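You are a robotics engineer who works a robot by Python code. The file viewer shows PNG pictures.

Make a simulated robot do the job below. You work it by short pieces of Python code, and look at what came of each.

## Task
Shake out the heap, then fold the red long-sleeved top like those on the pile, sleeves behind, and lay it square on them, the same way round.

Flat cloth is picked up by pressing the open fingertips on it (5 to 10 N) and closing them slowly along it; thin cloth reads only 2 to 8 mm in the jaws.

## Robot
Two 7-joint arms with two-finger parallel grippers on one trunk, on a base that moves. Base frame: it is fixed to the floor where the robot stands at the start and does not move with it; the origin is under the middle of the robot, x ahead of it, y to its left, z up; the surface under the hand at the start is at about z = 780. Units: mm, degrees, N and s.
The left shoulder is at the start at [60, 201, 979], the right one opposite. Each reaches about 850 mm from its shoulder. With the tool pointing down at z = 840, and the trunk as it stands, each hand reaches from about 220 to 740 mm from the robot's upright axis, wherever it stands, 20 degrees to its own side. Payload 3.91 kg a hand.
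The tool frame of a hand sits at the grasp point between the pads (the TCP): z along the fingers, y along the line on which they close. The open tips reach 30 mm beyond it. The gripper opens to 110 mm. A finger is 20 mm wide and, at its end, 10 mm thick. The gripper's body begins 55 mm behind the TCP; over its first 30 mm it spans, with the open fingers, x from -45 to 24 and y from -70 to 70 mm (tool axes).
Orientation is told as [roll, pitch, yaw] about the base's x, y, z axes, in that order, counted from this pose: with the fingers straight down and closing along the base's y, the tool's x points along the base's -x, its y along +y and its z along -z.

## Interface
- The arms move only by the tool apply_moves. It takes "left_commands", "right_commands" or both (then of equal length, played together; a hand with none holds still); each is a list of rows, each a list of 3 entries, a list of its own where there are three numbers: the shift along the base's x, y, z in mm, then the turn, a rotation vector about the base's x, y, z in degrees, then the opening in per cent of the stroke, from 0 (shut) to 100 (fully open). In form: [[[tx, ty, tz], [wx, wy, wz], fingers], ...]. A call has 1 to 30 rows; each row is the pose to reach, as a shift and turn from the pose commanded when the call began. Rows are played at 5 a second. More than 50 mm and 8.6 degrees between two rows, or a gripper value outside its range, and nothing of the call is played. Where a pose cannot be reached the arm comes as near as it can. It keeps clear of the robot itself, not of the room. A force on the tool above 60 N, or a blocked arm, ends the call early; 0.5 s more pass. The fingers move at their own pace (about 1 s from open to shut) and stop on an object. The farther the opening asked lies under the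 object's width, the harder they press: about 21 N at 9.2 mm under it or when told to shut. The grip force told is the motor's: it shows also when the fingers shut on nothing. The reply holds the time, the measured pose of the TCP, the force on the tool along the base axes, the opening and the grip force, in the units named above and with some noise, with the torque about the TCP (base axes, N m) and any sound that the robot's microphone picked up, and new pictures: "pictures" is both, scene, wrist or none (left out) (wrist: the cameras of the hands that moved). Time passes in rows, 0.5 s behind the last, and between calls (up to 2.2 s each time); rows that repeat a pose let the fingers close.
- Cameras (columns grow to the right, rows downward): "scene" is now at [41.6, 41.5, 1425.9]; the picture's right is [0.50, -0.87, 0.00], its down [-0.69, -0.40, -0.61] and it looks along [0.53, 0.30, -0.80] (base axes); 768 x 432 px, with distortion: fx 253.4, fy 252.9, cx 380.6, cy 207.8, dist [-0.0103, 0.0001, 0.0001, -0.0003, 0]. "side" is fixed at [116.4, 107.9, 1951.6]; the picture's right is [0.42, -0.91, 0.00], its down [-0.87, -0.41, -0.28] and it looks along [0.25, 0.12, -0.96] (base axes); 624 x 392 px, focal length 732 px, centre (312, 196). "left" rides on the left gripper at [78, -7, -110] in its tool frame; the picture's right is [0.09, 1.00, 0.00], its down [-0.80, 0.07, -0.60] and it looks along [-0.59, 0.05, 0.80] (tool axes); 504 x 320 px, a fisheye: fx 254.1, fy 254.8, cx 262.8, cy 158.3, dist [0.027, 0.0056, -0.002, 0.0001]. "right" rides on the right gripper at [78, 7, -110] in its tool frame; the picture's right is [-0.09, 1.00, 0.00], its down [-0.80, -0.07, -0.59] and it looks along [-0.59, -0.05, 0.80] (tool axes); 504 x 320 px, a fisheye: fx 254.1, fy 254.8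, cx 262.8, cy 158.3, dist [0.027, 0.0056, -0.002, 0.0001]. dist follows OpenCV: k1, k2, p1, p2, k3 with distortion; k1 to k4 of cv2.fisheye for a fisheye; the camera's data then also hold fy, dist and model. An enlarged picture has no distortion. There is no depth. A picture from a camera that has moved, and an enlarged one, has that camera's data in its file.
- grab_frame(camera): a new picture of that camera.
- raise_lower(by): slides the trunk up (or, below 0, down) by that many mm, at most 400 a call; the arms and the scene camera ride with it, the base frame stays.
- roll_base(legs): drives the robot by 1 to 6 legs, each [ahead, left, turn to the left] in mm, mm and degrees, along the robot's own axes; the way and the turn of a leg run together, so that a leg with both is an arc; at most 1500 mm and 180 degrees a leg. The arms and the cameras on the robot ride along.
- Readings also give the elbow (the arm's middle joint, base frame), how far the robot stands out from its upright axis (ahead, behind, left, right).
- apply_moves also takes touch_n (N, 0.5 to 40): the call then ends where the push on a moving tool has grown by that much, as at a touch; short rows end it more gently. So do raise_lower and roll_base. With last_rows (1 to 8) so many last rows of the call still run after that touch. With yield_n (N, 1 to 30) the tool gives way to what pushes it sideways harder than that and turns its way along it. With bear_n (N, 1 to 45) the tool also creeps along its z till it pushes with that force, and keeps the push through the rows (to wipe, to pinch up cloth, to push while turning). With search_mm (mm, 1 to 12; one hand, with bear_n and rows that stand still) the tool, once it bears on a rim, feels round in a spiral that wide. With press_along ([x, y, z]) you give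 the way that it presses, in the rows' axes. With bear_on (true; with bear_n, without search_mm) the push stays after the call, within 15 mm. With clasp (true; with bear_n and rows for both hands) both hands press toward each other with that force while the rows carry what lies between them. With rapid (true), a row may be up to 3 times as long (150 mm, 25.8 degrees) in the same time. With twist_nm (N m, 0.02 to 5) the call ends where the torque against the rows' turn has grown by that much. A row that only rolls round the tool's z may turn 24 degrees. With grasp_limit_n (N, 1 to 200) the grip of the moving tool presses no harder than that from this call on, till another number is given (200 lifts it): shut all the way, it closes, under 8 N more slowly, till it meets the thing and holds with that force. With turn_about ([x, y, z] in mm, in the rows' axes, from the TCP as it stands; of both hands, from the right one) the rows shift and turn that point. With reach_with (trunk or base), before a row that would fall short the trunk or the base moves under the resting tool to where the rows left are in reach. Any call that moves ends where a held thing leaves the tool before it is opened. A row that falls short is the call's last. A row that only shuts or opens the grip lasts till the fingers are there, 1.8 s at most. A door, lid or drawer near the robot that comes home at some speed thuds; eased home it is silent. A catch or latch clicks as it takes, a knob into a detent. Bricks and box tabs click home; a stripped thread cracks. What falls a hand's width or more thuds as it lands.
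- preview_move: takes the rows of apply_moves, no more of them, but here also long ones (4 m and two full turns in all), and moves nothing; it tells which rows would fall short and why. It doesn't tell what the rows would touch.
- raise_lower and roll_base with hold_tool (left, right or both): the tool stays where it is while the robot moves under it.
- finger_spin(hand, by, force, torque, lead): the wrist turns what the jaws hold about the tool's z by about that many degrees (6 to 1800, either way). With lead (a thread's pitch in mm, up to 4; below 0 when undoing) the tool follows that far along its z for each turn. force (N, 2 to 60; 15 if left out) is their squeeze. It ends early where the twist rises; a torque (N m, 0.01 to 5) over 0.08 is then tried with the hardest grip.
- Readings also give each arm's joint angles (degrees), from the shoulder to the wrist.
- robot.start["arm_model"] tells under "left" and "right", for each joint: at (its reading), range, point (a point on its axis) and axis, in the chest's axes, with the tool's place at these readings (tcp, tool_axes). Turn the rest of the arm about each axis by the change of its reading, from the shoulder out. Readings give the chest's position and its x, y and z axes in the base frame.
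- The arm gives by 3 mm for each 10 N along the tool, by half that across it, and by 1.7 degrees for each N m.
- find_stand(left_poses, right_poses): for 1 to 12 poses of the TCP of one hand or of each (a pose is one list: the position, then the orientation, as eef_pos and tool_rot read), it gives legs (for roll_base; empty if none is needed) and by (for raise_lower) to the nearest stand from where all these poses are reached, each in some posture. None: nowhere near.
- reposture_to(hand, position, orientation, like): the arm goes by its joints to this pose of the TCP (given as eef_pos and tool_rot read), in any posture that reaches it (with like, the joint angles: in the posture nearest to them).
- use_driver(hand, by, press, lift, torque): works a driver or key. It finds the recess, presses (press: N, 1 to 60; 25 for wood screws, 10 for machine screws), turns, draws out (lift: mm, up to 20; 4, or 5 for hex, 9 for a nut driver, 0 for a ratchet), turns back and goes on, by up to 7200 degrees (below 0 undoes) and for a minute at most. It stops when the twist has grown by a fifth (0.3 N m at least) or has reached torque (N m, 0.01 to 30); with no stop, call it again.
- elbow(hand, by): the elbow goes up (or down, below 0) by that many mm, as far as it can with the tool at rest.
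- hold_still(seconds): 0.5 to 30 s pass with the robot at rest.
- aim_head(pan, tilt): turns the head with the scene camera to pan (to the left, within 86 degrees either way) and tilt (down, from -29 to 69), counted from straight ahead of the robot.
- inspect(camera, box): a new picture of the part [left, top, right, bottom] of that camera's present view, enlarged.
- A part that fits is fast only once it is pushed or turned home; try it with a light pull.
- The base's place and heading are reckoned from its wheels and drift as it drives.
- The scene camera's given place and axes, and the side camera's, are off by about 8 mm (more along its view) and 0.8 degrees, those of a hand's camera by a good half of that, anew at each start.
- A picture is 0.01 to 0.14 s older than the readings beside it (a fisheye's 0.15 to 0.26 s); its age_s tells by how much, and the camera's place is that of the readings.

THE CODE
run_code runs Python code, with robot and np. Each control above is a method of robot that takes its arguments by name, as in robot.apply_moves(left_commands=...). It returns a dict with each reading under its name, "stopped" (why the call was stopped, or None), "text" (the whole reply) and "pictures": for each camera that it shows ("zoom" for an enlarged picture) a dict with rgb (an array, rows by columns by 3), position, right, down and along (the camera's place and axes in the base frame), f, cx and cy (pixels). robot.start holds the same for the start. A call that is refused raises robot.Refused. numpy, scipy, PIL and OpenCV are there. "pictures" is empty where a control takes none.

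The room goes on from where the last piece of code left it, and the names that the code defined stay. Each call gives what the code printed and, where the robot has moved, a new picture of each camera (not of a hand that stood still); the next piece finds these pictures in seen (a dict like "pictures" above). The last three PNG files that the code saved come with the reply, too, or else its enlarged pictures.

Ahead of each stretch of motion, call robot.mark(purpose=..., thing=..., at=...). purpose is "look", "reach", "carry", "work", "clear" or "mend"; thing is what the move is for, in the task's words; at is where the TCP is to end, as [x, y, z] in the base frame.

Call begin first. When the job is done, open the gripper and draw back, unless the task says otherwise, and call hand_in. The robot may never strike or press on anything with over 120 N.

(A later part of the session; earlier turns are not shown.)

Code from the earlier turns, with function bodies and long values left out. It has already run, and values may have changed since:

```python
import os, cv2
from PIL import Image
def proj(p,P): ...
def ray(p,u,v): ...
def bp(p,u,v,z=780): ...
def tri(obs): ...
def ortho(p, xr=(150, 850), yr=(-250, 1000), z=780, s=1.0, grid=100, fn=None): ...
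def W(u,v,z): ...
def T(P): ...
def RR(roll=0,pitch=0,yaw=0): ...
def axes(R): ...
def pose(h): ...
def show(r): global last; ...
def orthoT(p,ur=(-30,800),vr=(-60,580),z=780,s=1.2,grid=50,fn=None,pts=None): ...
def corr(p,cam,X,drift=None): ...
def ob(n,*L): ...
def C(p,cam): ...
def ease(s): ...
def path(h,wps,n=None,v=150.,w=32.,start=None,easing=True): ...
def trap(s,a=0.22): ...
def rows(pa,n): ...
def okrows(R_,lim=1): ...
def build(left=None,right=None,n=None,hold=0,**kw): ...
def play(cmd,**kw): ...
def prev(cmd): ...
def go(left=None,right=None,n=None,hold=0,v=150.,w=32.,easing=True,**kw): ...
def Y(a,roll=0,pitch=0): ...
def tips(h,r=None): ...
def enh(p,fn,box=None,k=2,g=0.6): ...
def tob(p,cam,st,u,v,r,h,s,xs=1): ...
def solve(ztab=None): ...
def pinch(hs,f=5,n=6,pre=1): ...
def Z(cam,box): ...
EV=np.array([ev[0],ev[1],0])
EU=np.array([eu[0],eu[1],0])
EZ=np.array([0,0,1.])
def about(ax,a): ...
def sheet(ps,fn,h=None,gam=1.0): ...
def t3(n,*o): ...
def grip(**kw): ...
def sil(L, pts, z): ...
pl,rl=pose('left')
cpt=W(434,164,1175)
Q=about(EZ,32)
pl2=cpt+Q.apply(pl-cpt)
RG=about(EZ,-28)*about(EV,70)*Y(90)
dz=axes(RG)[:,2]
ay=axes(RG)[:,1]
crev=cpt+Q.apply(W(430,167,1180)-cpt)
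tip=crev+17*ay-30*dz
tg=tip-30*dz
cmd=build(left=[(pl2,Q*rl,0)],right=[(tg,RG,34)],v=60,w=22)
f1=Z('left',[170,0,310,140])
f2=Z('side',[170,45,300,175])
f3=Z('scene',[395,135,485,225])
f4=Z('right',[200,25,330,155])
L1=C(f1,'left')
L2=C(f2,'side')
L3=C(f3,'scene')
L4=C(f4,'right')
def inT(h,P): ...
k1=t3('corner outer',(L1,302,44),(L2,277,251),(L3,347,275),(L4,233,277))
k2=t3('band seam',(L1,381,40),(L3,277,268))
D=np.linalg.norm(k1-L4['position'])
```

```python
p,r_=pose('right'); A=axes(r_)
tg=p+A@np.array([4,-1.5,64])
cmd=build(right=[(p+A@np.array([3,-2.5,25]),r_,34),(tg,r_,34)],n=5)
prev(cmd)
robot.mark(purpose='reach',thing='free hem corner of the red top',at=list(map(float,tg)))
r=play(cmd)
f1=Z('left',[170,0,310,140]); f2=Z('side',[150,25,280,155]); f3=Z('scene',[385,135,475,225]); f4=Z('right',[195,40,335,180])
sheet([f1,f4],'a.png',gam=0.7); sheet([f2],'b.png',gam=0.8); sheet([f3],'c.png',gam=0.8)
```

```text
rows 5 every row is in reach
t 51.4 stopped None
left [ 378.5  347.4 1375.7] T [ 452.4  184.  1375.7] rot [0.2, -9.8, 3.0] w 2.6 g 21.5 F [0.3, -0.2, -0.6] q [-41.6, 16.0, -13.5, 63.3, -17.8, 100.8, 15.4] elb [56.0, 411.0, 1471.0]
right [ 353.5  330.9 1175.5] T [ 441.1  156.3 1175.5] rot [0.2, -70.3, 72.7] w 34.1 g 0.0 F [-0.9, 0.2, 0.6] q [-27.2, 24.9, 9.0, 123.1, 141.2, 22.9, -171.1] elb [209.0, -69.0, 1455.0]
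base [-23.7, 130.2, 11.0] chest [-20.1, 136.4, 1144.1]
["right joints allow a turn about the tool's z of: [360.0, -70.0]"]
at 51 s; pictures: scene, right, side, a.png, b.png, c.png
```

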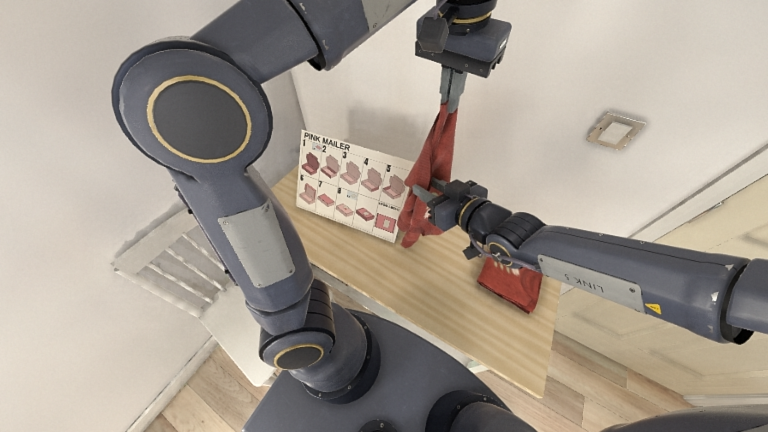

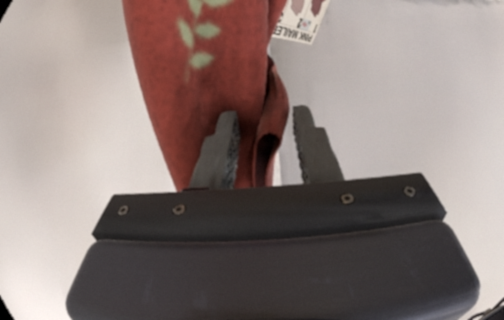

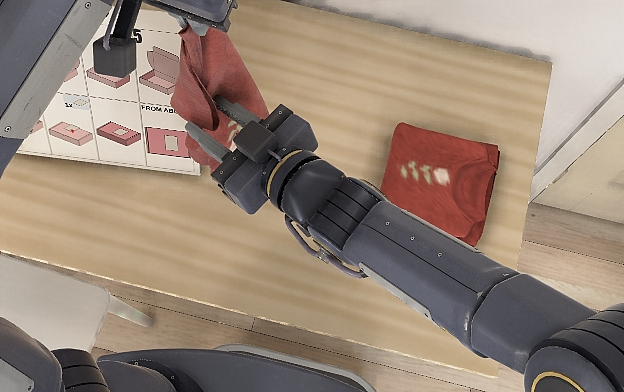

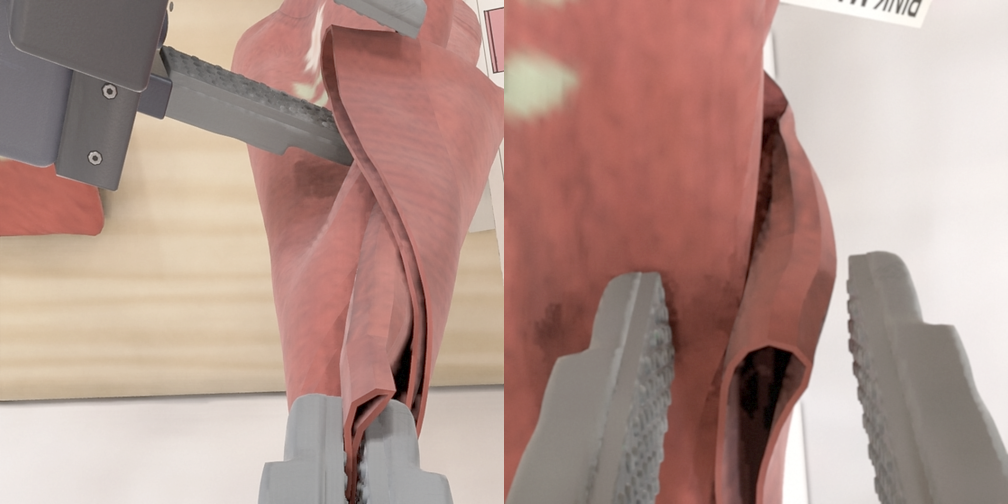

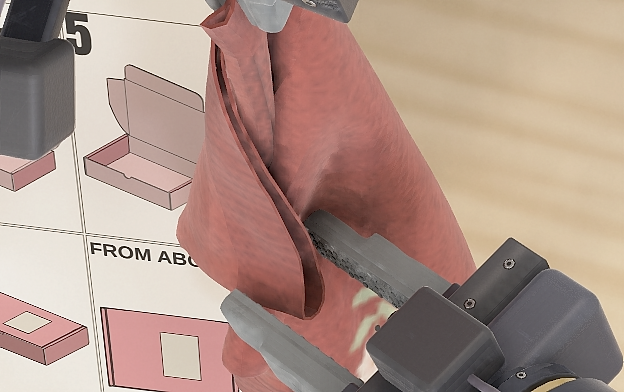

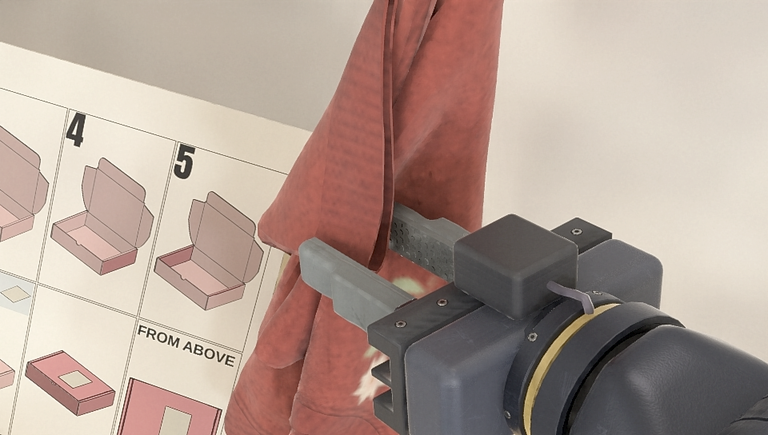

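```python
L1=C(f1,'left');L2=C(f2,'side');L3=C(f3,'scene');L4=C(f4,'right')
k1=t3('corner outer',(L1,330,26),(L2,305,319),(L3,370,269),(L4,303,362)); print(inT('right',k1))
p,r_=pose('right'); A=axes(r_)
tg=p+A@np.array([-1,2,-3])
robot.mark(purpose='work',thing='grip the free hem corner of the red top',at=list(map(float,tg)))
r=go(right=[(tg,r_,0)],n=4,hold=2)
f1=Z('left',[170,0,310,140]); f2=Z('side',[150,25,280,155]);  f4=Z('right',[195,40,335,180])
sheet([f1,f4],'a.png',gam=0.7); sheet([f2],'b.png',gam=0.8)
```

```text
corner outer [ 447.4  151.2 1172.8] [0.1 0.4 0.3 0.6]
[1.5 7.6 3.9]
t 58.5 stopped None
left [ 378.6  347.4 1375.6] T [ 452.4  184.1 1375.6] rot [0.2, -9.8, 3.0] w 2.6 g 21.0 F [0.4, -0.2, -0.3] q [-41.6, 16.1, -13.5, 63.1, -17.8, 100.9, 15.3] elb [56.9, 410.0, 1470.0]
right [ 350.8  328.8 1177.8] T [ 439.5  153.3 1177.8] rot [-0.2, -70.2, 73.1] w 2.6 g 20.9 F [-0.8, 0.4, 0.3] q [-32.2, 23.7, 3.4, 123.5, 138.2, 23.6, -166.5] elb [197.0, -65.0, 1459.0]
base [-23.7, 130.2, 11.0] chest [-20.1, 136.4, 1143.4]
["right joints allow a turn about the tool's z of: [360.0, -70.0]"]
at 59 s; pictures: scene, right, side, a.png, b.png
```

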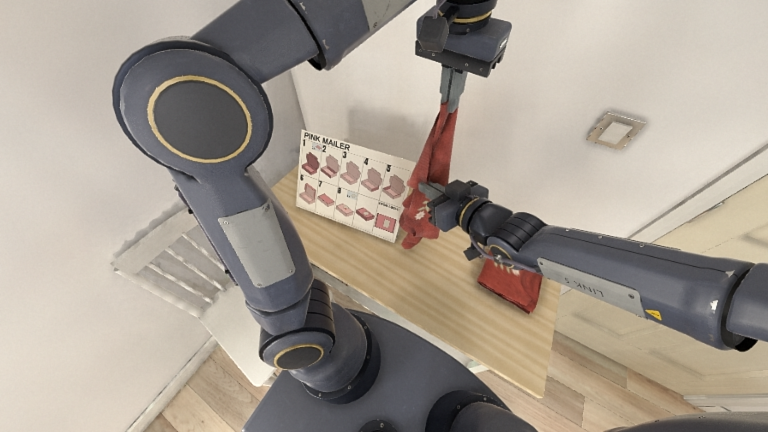

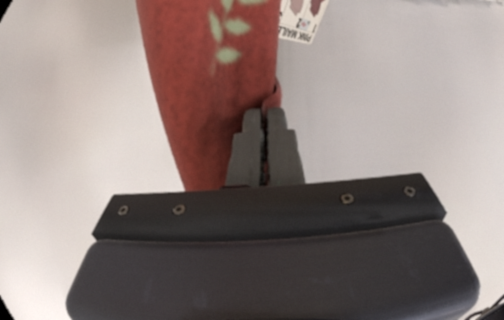

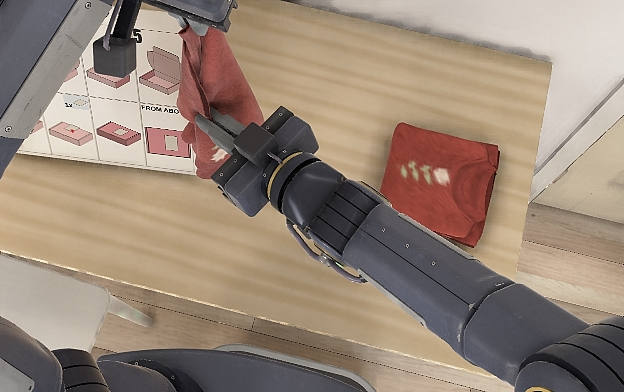

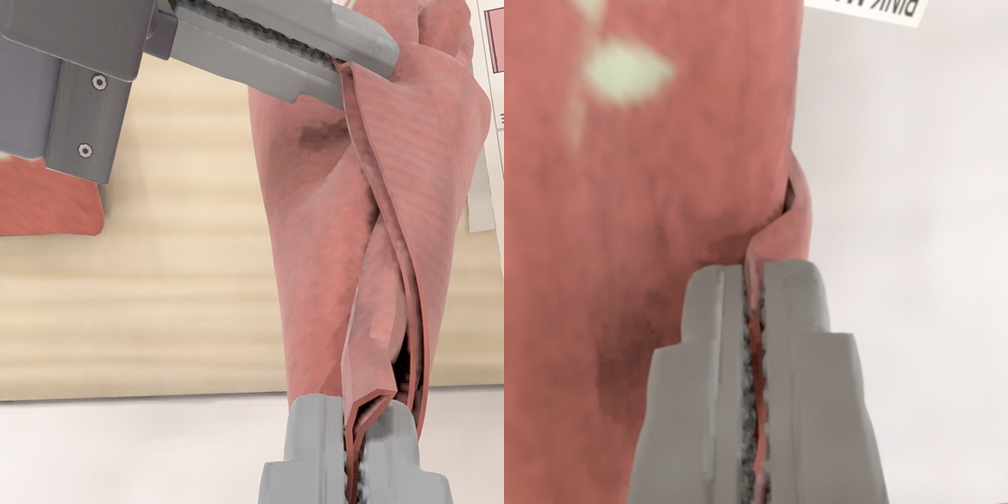

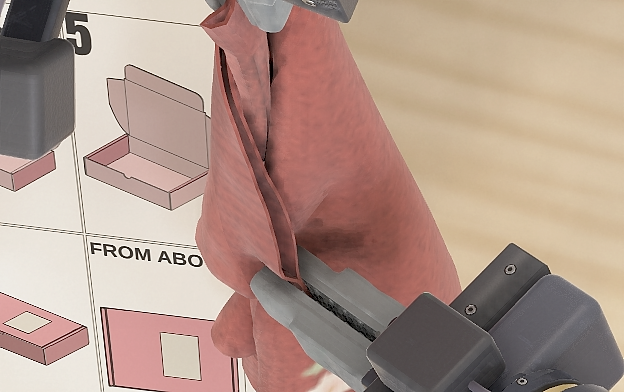

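```python
def TC(tip,R): return np.asarray(tip)-30*axes(R)[:,2]
def tipof(h): p,r_=pose(h); return p+30*axes(r_)[:,2]
def wp(u,v,z,R,g=None,t=None):
    o=(TC(W(u,v,z),R),R,g)
    return o if t is None else o+(t,)
FT=lambda a: about(EU,-a)   # fingers lean away from the robot
print(axes(FT(20)*Y(0))[:,2],T(tipof('left')),T(tipof('right')))
RLa=FT(12)*about(EV,-5)*Y(70); RLb=FT(25)*about(EV,-5)*Y(145)
RRa=FT(15)*about(EV,45)*Y(80); RRb=FT(25)*about(EV,12)*Y(90)
cmd=build(left=[wp(468,200,1346,RLa,0,1),wp(472,215,1350,RLb,0,1)],right=[wp(375,175,1250,RRa,0,1),wp(302,215,1350,RRb,0,1)],n=26)
prev(cmd)
```

```text
[ 0.33562186  0.06584639 -0.93969262] [ 451.8  189.2 1346. ] [ 464.4  166.6 1167.6]
rows 26 every row is in reach
at 61 s; pictures: scene, side
```

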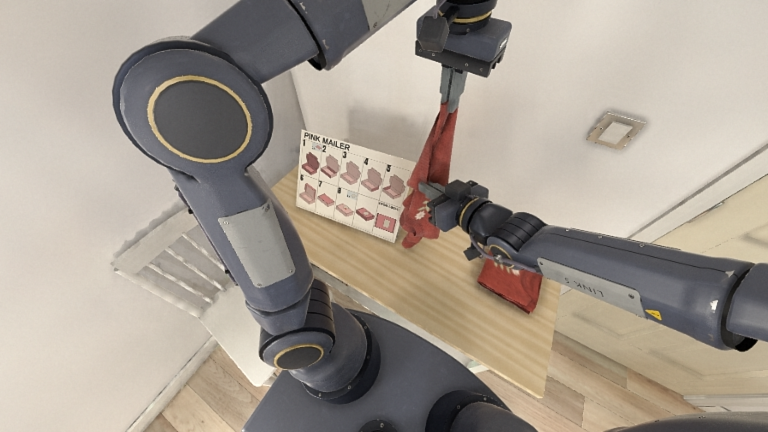

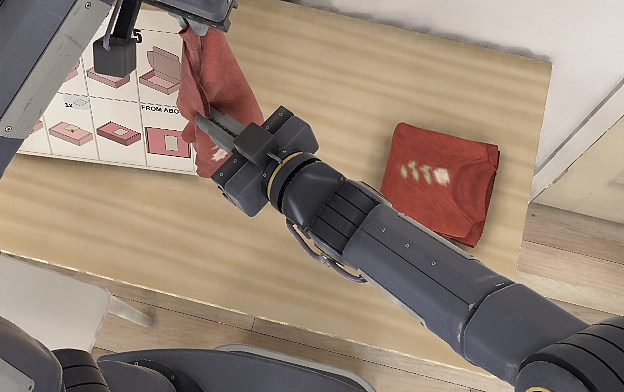

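```python
robot.mark(purpose='work',thing='spread the red top by its hem corners',at=list(map(float,TC(W(302,215,1350),RRb))))
r=play(cmd)
```

```text
t 66.4 stopped None
left [ 393.   372.8 1377. ] T [ 474.6  203.2 1377. ] rot [-11.1, 23.4, 152.9] w 2.6 g 20.9 F [0.0, -0.9, 0.1] q [-53.8, 7.7, -28.3, 74.5, -19.5, 81.5, 165.7] elb [9.0, 429.0, 1472.0]
right [ 427.4  197.7 1376.4] T [ 296.1  203.2 1376.4] rot [-25.5, -11.0, 106.2] w 2.6 g 21.4 F [-0.6, 0.3, -0.4] q [-48.2, 16.2, -9.9, 70.4, -17.8, 78.5, -56.6] elb [147.0, -82.0, 1473.0]
base [-23.7, 130.2, 11.0] chest [-20.2, 136.4, 1144.1]
["left joints allow a turn about the tool's z of: [340.0, -10.0]", "right joints allow a turn about the tool's z of: [240.0, -120.0]"]
at 66 s; pictures: scene, right, left, side
```

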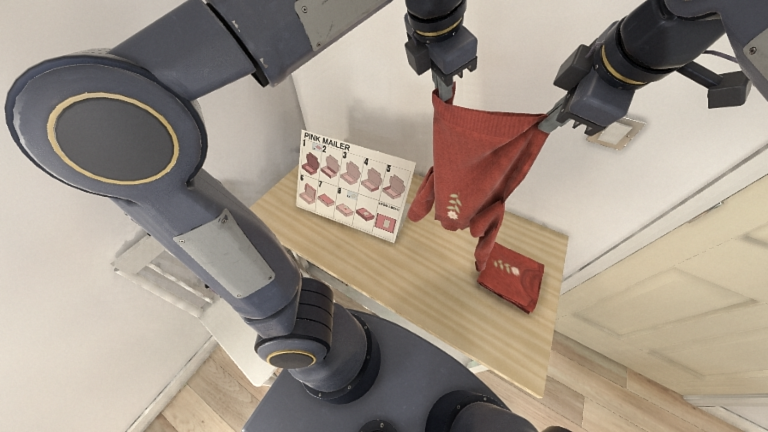

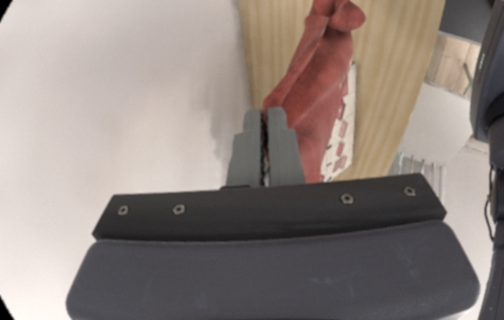

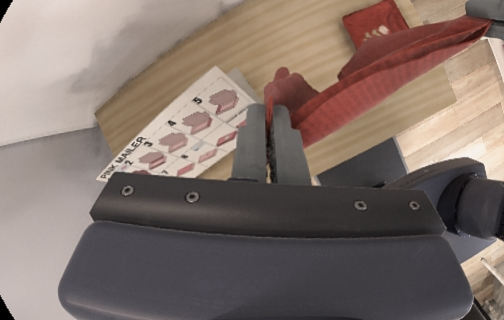

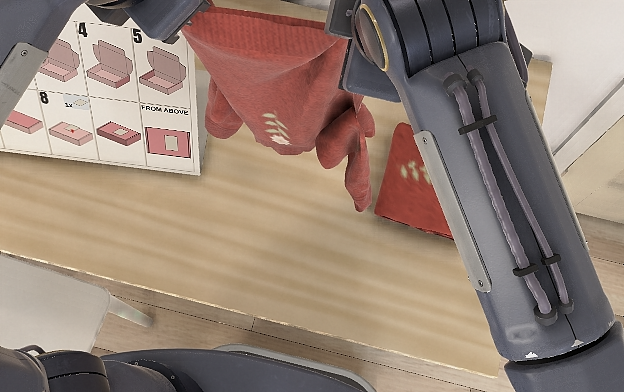

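```python
g1=Z('scene',[385,75,575,285]); g2=Z('side',[165,0,395,220]); g3=Z('left',[240,0,504,190])
sheet([g1],'a.png',gam=0.8); sheet([g2],'b.png',gam=0.8); sheet([g3],'c.png',gam=0.8)
```

```text
at 69 s; pictures: a.png, b.png, c.png
```

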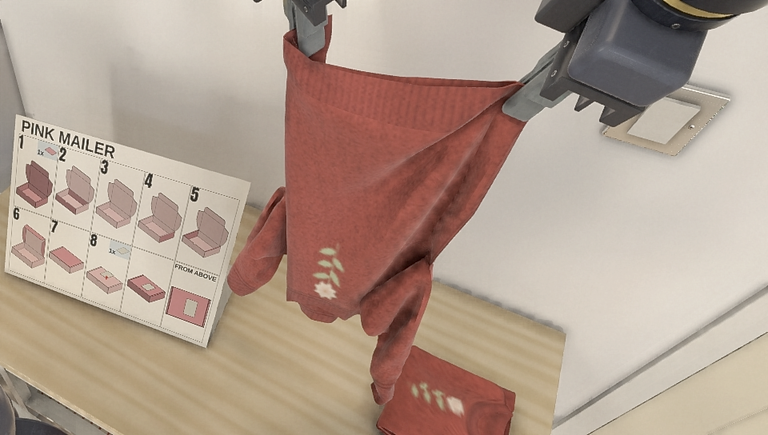

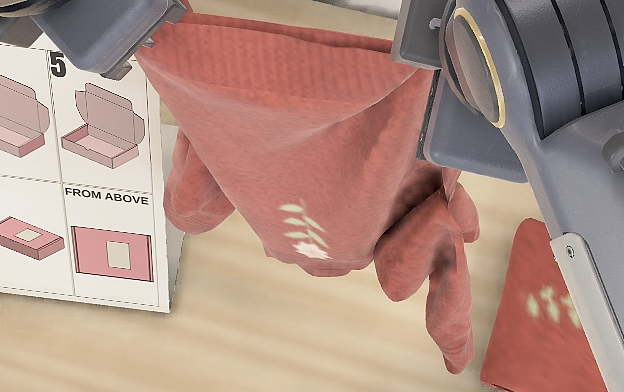

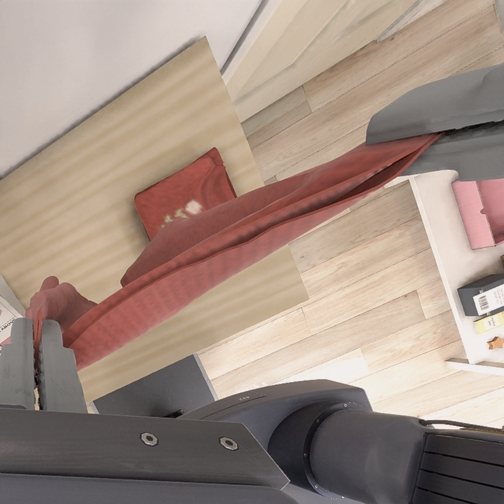

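```python
L1=C(g1,'scene');L2=C(g2,'side')
t3('collar',(L1,320,321),(L2,325,276)); t3('flower',(L1,324,290),(L2,310,250)); t3('r cuff',(L1,381,403),(L2,455,372)); t3('l sleeve',(L1,237,293),(L2,187,231)); t3('r shoulder',(L1,371,334),(L2,392,300)); t3('r armpit',(L1,431,263),(L2,443,190))
def sh(dv,dz): 
    d=EV*dv+EZ*dz; return [[round(float(a),1) for a in d],[0,0,0],0]
seq=[sh(0,15),sh(-15,55),sh(35,-45),sh(-25,55),sh(35,-45),sh(-25,55),sh(35,-45),sh(5,-10),sh(0,0),sh(0,0)]
cmd=dict(left_commands=seq,right_commands=seq)
prev(cmd)
```

```text
collar [ 376.2  199.7 1006.5] [0.6 0.6]
flower [ 384.4  192.4 1077.8] [0.5 0.5]
r cuff [262.8 169.6 935.5] [0.1 0.1]
l sleeve [506.1 235.  933.9] [0.9 0.9]
r shoulder [ 317.8  175.1 1060.1] [1.5 1.5]
r armpit [ 297.   228.7 1148.5] [2.5 2.5]
rows 10 every row is in reach
at 71 s; pictures: scene, side
```

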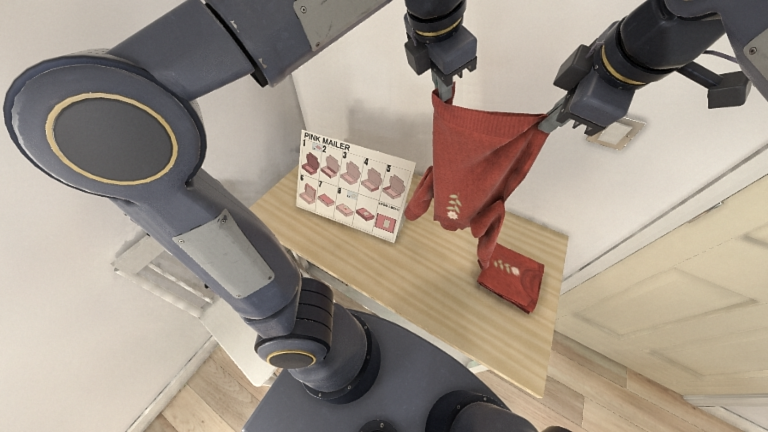

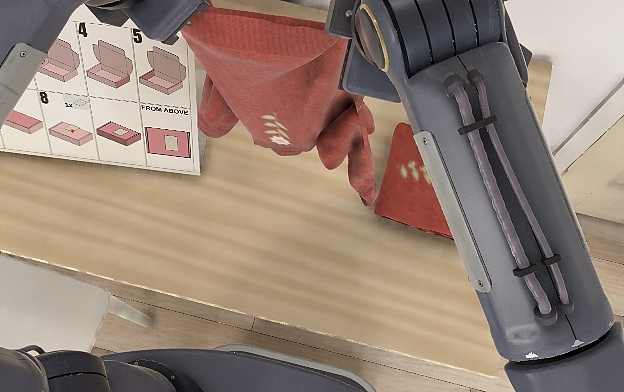

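```python
robot.mark(purpose='work',thing='shake out the red top',at=list(map(float,pose('right')[0])))
r=play(cmd,rapid=True)
```

```text
t 73.9 stopped None
left [ 393.5  372.1 1376.3] T [ 473.8  203.5 1376.3] rot [-11.1, 23.4, 152.9] w 2.6 g 20.8 F [0.3, -0.7, 0.1] q [-55.8, 8.0, -30.8, 74.5, -19.0, 81.3, 165.3] elb [9.0, 427.0, 1472.0]
right [ 427.1  197.7 1376.6] T [ 296.2  202.9 1376.6] rot [-25.4, -10.7, 106.2] w 2.6 g 20.8 F [-0.2, 0.4, -0.2] q [-46.3, 16.3, -7.1, 70.1, -18.9, 79.1, -56.0] elb [150.0, -83.0, 1472.0]
base [-23.7, 130.2, 11.0] chest [-20.2, 136.4, 1143.8]
["left joints allow a turn about the tool's z of: [340.0, -10.0]", "right joints allow a turn about the tool's z of: [240.0, -120.0]"]
at 74 s; pictures: scene, side
```

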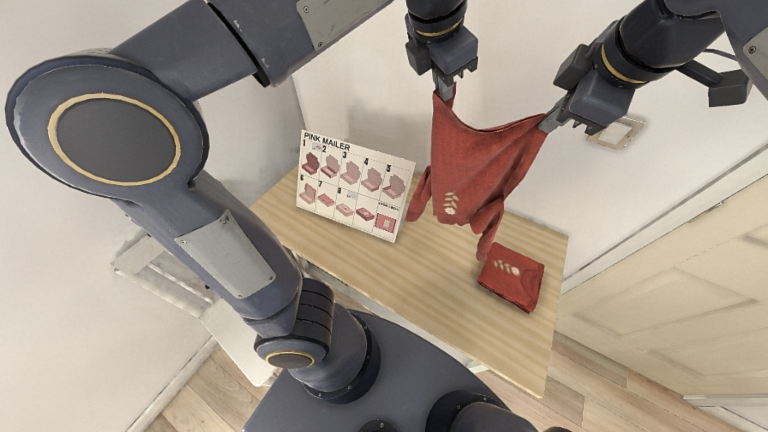

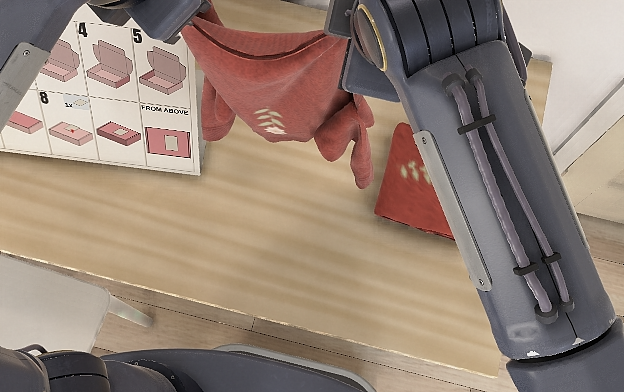

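```python
g1=Z('scene',[385,75,575,285]); g2=Z('side',[165,0,395,220]); g3=Z('right',[220,0,400,180])
sheet([g1],'a.png',gam=0.8); sheet([g2],'b.png',gam=0.8); sheet([g3],'c.png',gam=0.8)
```

```text
at 76 s; pictures: a.png, b.png, c.png
```

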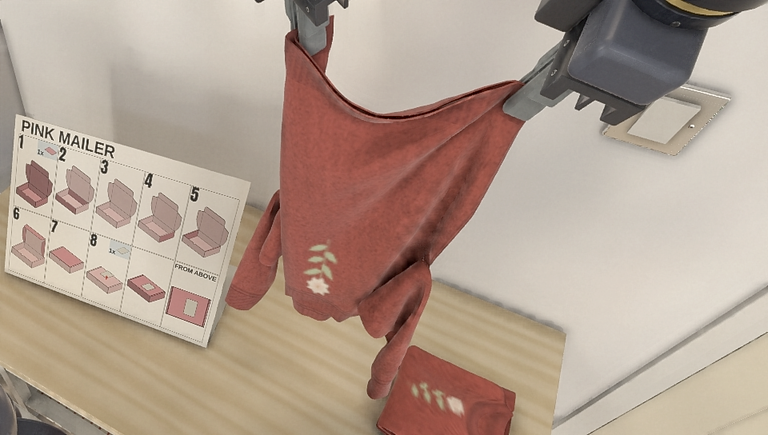

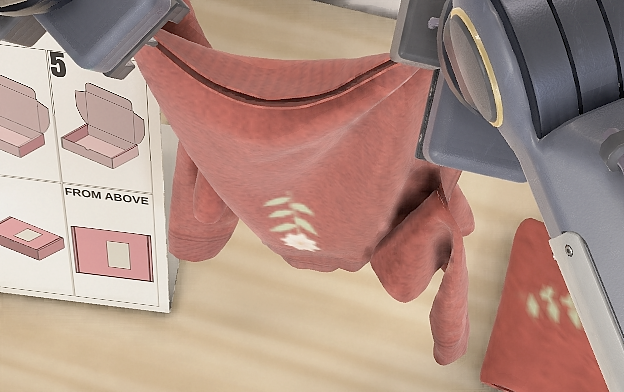

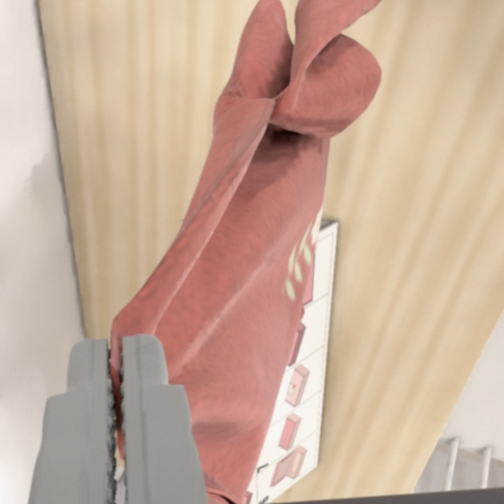

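```python
def LR(t,yl=145): return FT(t)*about(EV,-5)*Y(yl), FT(t)*about(EV,12)*Y(90)
uL,uR=458,272
def both(lst):
    Lw=[];Rw=[]
    for v,z,t,tt in lst:
        a,b=LR(t,140); Lw.append(wp(uL,v,z,a,0,tt)); Rw.append(wp(uR,v,z,b,0,tt))
    return dict(left=Lw,right=Rw)
cmdA=build(**both([(350,1300,32,1.2),(460,1215,38,1.2)]),n=14)
prev(cmdA)
cmdAll=build(**both([(350,1300,32,1.2),(460,1215,38,1.2),(430,1125,36,0.7),(290,1000,28,1.3),(130,870,15,1.4),(62,795,8,0.8)]),n=30)
prev(cmdAll)
```

```text
rows 14 every row is in reach
rows 30 every row is in reach
at 78 s; pictures: scene, side
```

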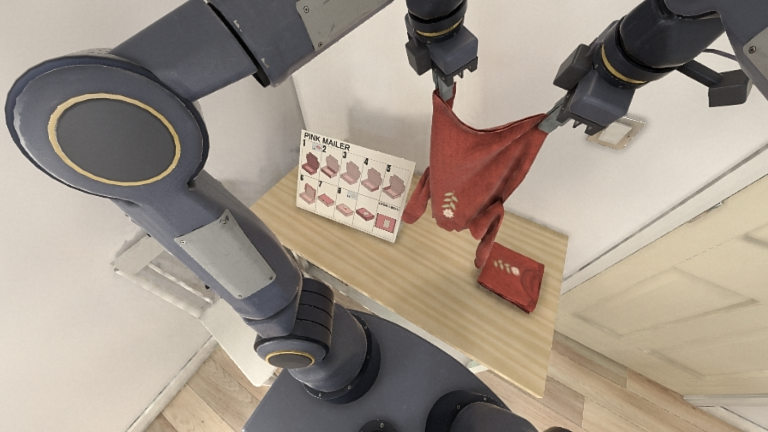

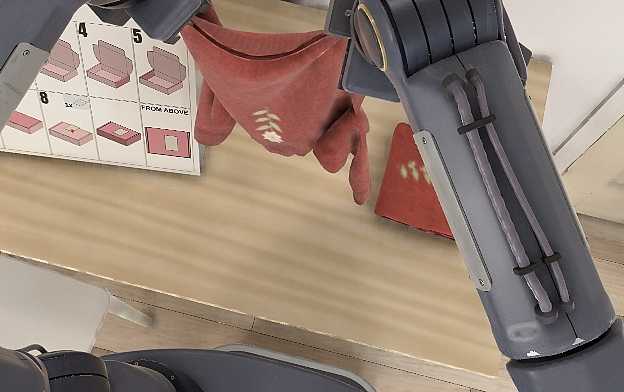

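```python
robot.mark(purpose='carry',thing='red top, to lay it out print down',at=list(map(float,W(uR,62,822))))
r=play(cmdA)
```

```text
t 81.7 stopped None
left [ 629.5  404.9 1239.4] T [ 460.5  441.4 1239.4] rot [-23.4, 30.9, 142.8] w 2.6 g 21.5 F [0.1, -1.1, 0.5] q [-28.1, 40.4, -26.9, 58.7, -1.6, 48.4, 144.5] elb [189.0, 374.0, 1421.0]
right [ 667.8  214.1 1238.2] T [ 265.9  442.3 1238.2] rot [-38.8, -9.7, 108.8] w 2.6 g 21.0 F [-0.8, 0.4, -0.4] q [-24.1, 42.5, -8.9, 56.2, -12.3, 47.8, -76.2] elb [280.0, -8.0, 1410.0]
base [-23.7, 130.2, 11.0] chest [-18.8, 136.6, 1143.7]
["left joints allow a turn about the tool's z of: [340.0, -50.0]", "right joints allow a turn about the tool's z of: [280.0, -110.0]"]
at 82 s; pictures: scene, right, left, side
```

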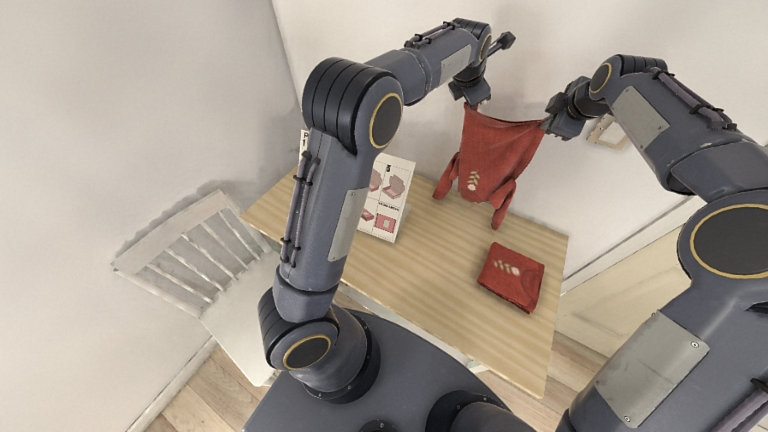

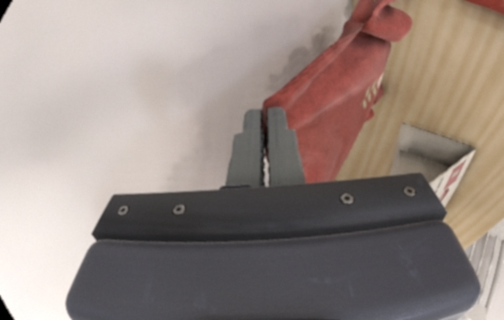

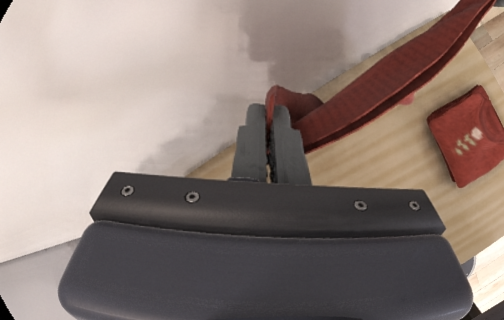

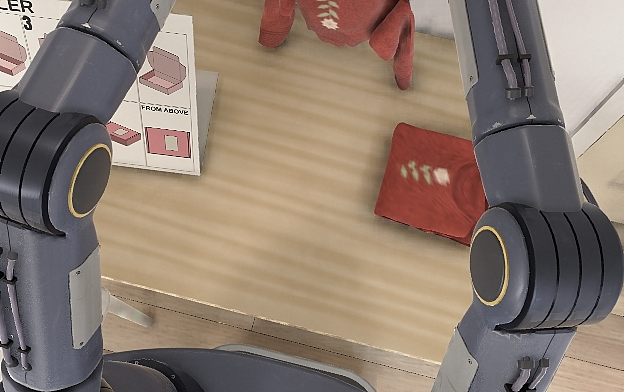

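```python
uL,uR=462,277
cmd=build(**both([(440,1125,36,0.8),(295,1000,28,1.4),(135,870,15,1.5),(62,792,8,1.0)]),n=24)
prev(cmd)
r=play(cmd)
```

```text
rows 24 every row is in reach
t 89.7 stopped None
left [252.  335.3 821.6] T [464.9  57.6 821.6] rot [-1.7, 9.5, 150.7] w 2.6 g 21.2 F [0.3, -0.1, 0.7] q [-17.9, 61.2, -18.0, 134.9, 1.6, -20.9, 146.4] elb [280.0, 370.0, 1329.0]
right [289.3 144.4 821. ] T [270.4  57.4 821. ] rot [-7.8, -11.8, 102.5] w 2.6 g 21.4 F [0.3, -0.1, 0.6] q [-31.2, 65.9, -15.6, 130.6, -11.1, -19.7, -56.1] elb [315.0, 102.0, 1329.0]
base [-23.7, 130.2, 11.0] chest [-19.6, 136.5, 1144.6]
["left joints allow a turn about the tool's z of: [130.0, -150.0]", "right joints allow a turn about the tool's z of: [360.0, -150.0]"]
at 90 s; pictures: scene, right, left, side
```

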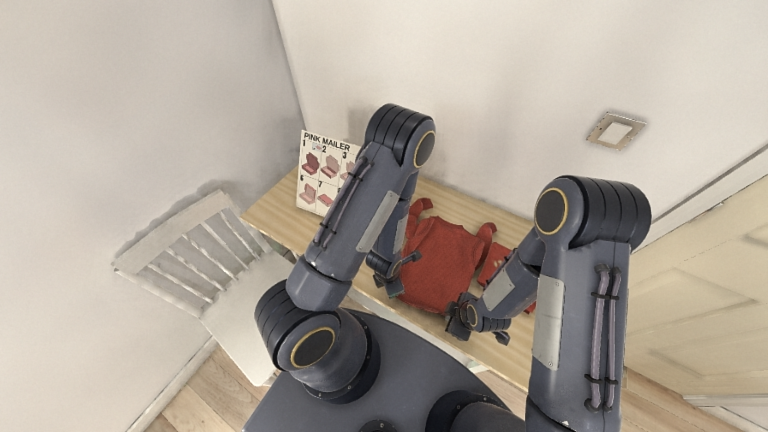

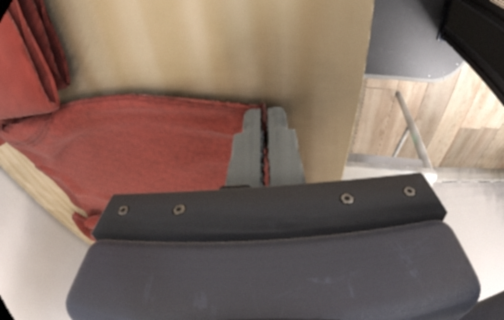

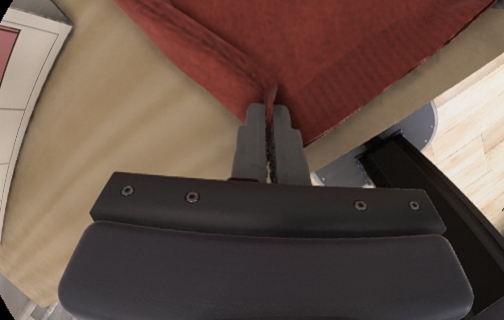

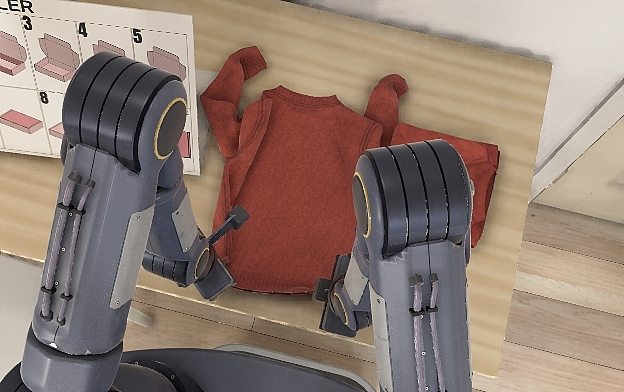

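```python
h1=Z('side',[180,30,430,190]); h2=Z('side',[180,160,430,320]); h3=Z('scene',[375,185,515,325]); h4=Z('right',[0,60,280,260])
def hires(boxes,cam='side',ur=(200,580),vr=(0,500),z=783,s=2.2,fn='o.png',gam=0.75,pts=None,grid=50):
    acc=None
    for b in boxes:
        p=b if isinstance(b,dict) else Z(cam,b)
        im=orthoT(C(p,cam),ur,vr,z,s,grid=0)
        q=dict(C(p,cam)); q['rgb']=np.pad(np.full((p['rgb'].shape[0]-6,p['rgb'].shape[1]-6,3),255,np.uint8),((3,3),(3,3),(0,0)))
        m=orthoT(q,ur,vr,z,s,grid=0)[...,0]>250
        if acc is None: acc=np.zeros_like(im)
        acc[m]=im[m]
    im=(255*(acc/255.)**gam).astype(np.uint8)
    ov=im.copy()
    for x in range(int(np.ceil(vr[0]/grid)*grid),int(vr[1]),grid):
        r=int(round((vr[1]-x)*s)); cv2.line(ov,(0,r),(im.shape[1],r),(0,0,255),1)
        for q in (im,ov): cv2.putText(q,str(x),(2,r-2),0,0.45,(0,0,255),1)
    for y in range(int(np.ceil(ur[0]/grid)*grid),int(ur[1]),grid):
        c=int(round((ur[1]-y)*s)); cv2.line(ov,(c,0),(c,im.shape[0]),(0,0,255),1)
        for q in (im,ov): cv2.putText(q,str(y),(c+2,12),0,0.45,(0,0,255),1)
    im=cv2.addWeighted(im,0.8,ov,0.2,0)
    for (u,v) in (pts or []): cv2.drawMarker(im,(int(round((ur[1]-u)*s)),int(round((vr[1]-v)*s))),(0,255,0),cv2.MARKER_CROSS,10,1)
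    Image.fromarray(im).save(fn); return im
hires([h1,h2],fn='a.png'); hires([h3],cam='scene',fn='b.png'); sheet([h4],'c.png',gam=0.75)
```

```text
at 90 s; pictures: a.png, b.png, c.png
```

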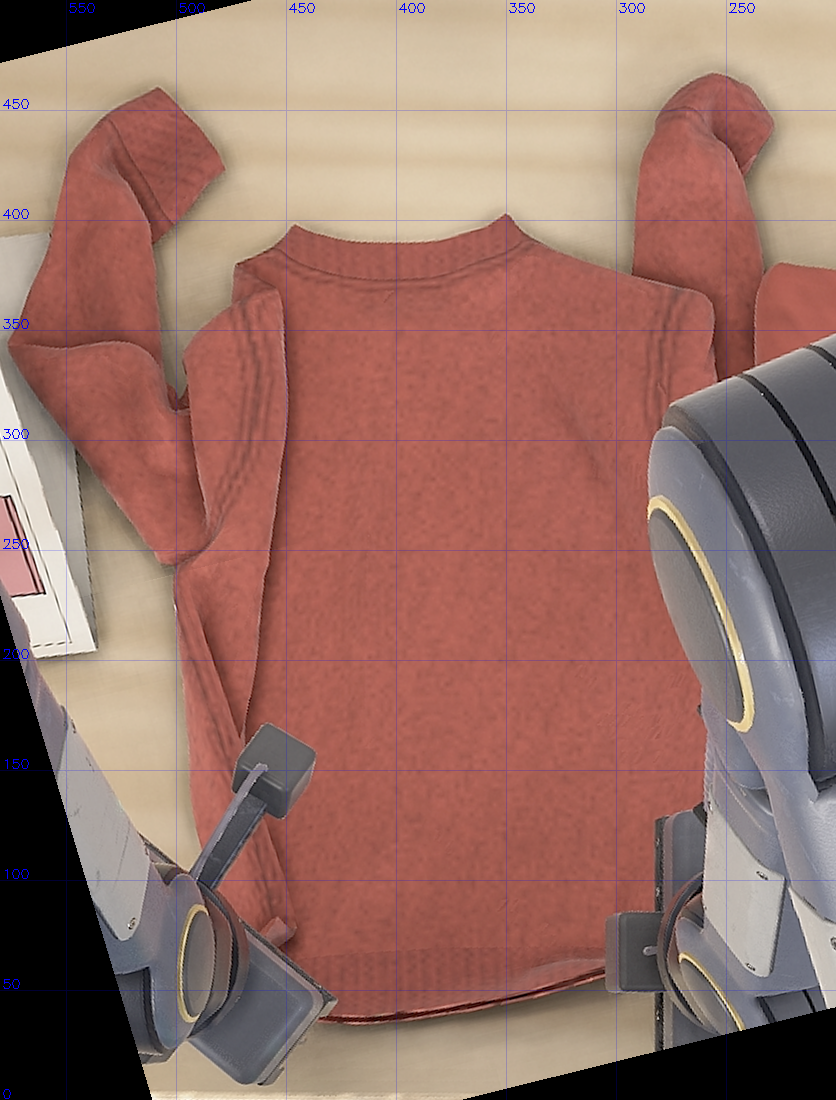

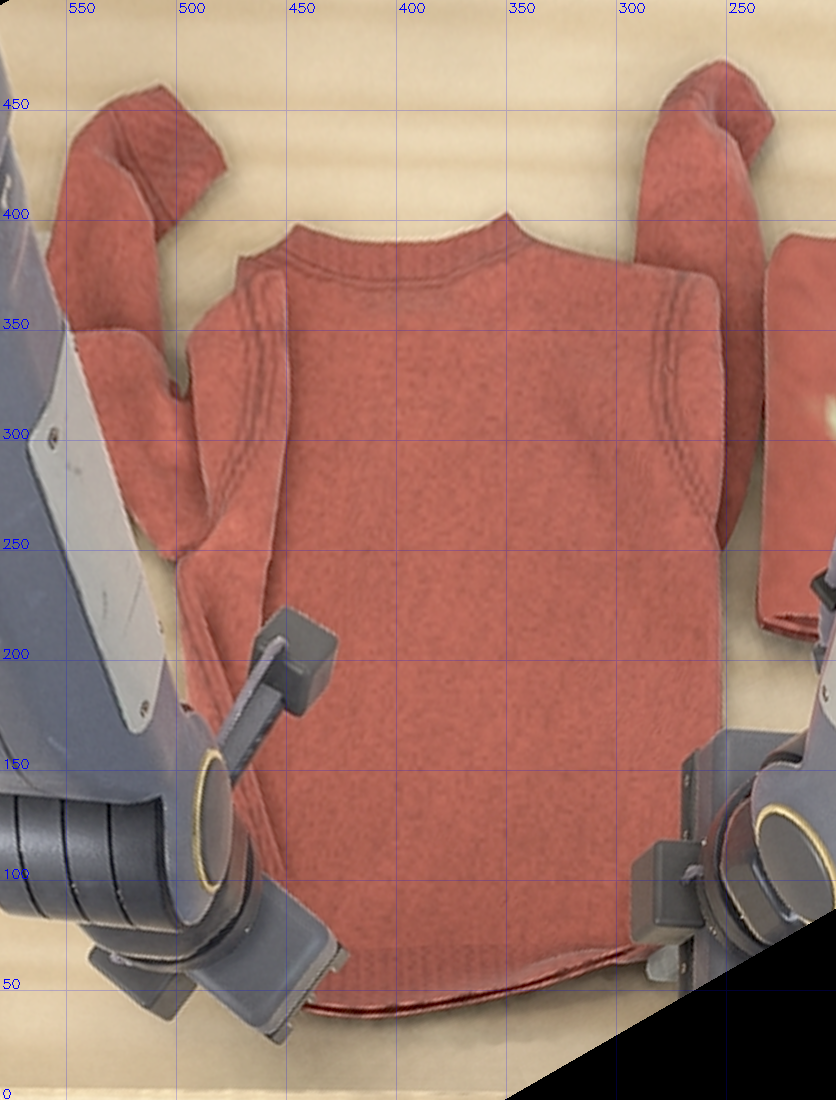

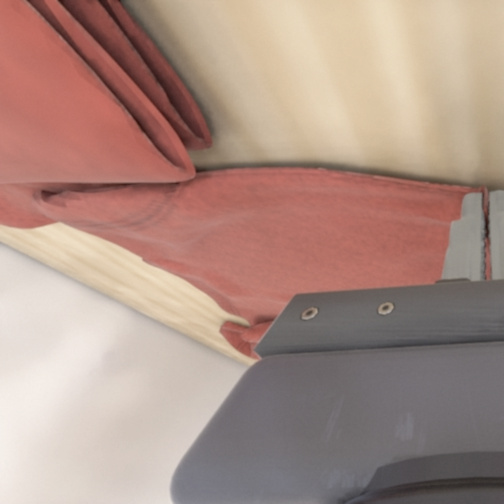

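```python
Ra=FT(8)*about(EV,3)*Y(142)
Rc=FT(15)*about(EV,15)*Y(75)
robot.mark(purpose='work',thing='turn in the left hem corner of the red top',at=list(map(float,TC(W(443,60,793),Ra))))
r=go(left=[wp(443,60,793,Ra,0,0.7),wp(443,60,793,Ra,22,0.7),wp(436,52,850,Ra,26,0.8)],n=11)
h1=Z('side',[180,30,430,190]); h2=Z('side',[180,160,430,320]); h5=Z('left',[150,0,400,200])
sheet([h5],'c.png',gam=0.75)
```

```text
t 93.0 stopped None
left [248.1 302.7 879. ] T [433.7  47.5 879. ] rot [-7.1, 4.2, 153.1] w 26.0 g 0.0 F [0.1, -0.4, 0.3] q [-45.6, 55.3, -27.2, 137.0, 20.3, -5.2, 149.0] elb [212.0, 265.0, 1394.0]
right [289.5 144.2 820.9] T [270.2  57.6 820.9] rot [-7.8, -11.9, 102.5] w 2.6 g 21.6 F [-0.1, -0.1, 0.2] q [-31.2, 65.9, -15.6, 130.5, -11.1, -19.6, -56.1] elb [315.0, 102.0, 1329.0]
base [-23.7, 130.2, 11.0] chest [-19.8, 136.2, 1144.5]
["left joints allow a turn about the tool's z of: [280.0, -90.0]"]
at 93 s; pictures: scene, left, side, c.png
```

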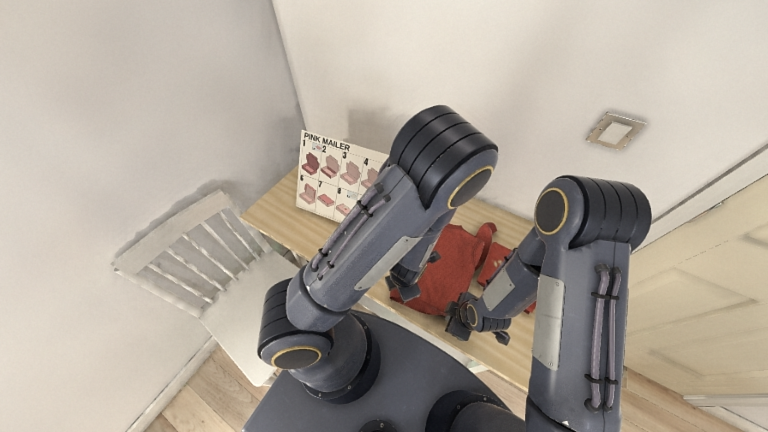

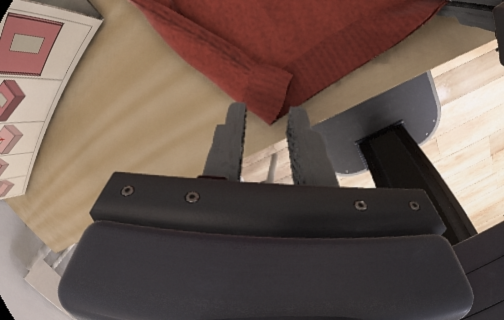

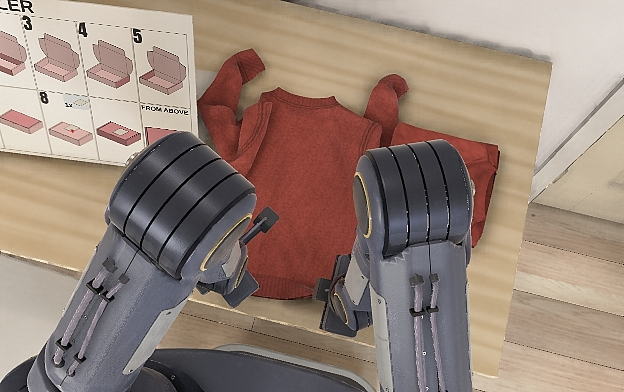

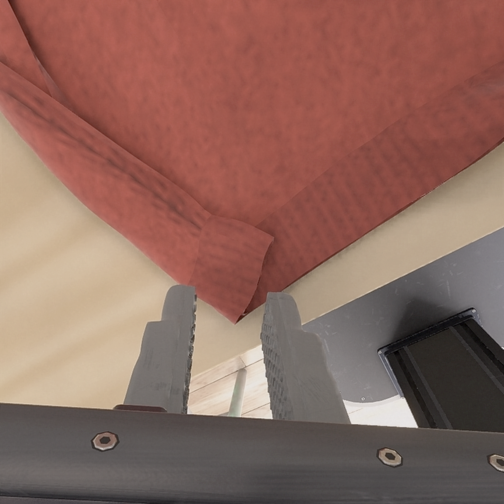

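```python
h5=Z('left',[100,0,460,200])
hires([h5],cam='left',ur=(250,560),vr=(0,260),z=787,s=3,fn='a.png',grid=20)
h6=Z('scene',[375,225,495,325])
hires([h6],cam='scene',ur=(250,560),vr=(0,260),z=787,s=3,fn='b.png',grid=20);
```

```text
at 93 s; pictures: a.png, b.png
```

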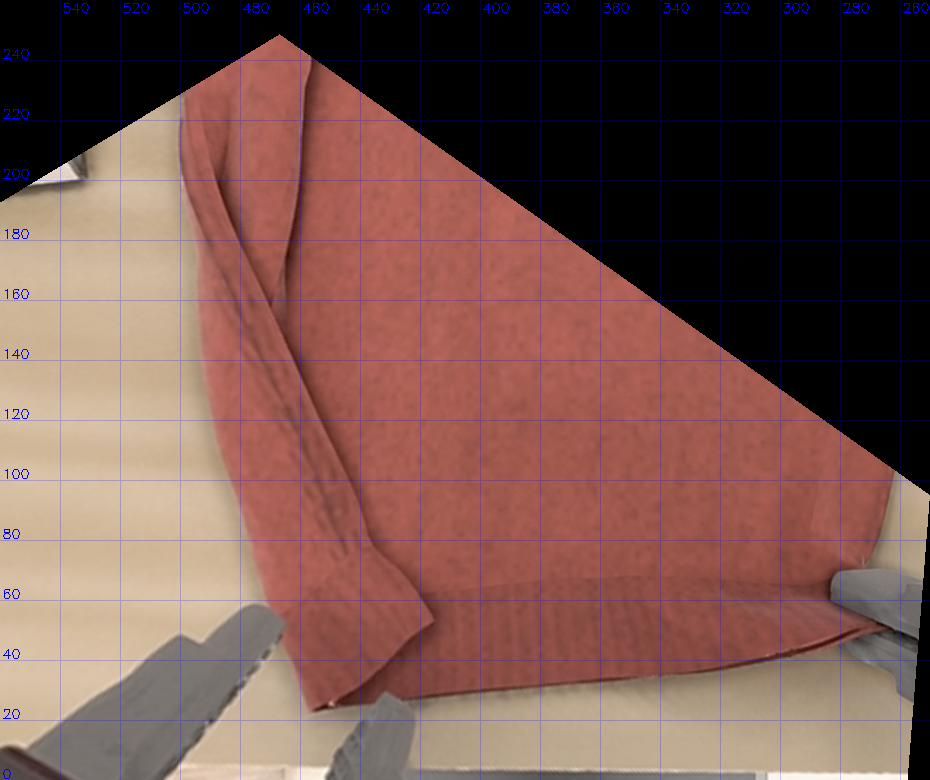

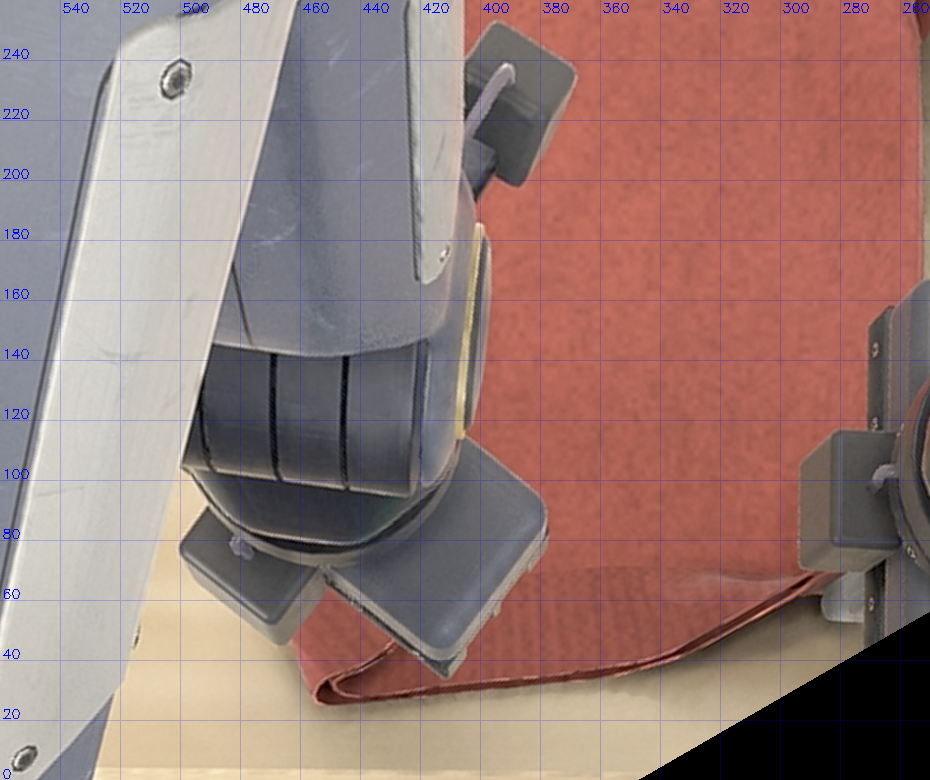

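```python
i1=Z('side',[188,40,292,170]); i2=Z('side',[335,62,439,160]); i3=Z('scene',[460,210,520,280])
hires([i1],ur=(430,600),vr=(230,490),z=785,s=3.6,fn='a.png',grid=20)
hires([i2],ur=(190,360),vr=(300,490),z=785,s=4,fn='b.png',grid=20)
hires([i3],cam='scene',ur=(190,360),vr=(230,490),z=785,s=3.6,fn='c.png',grid=20);
```

```text
at 93 s; pictures: a.png, b.png, c.png
```

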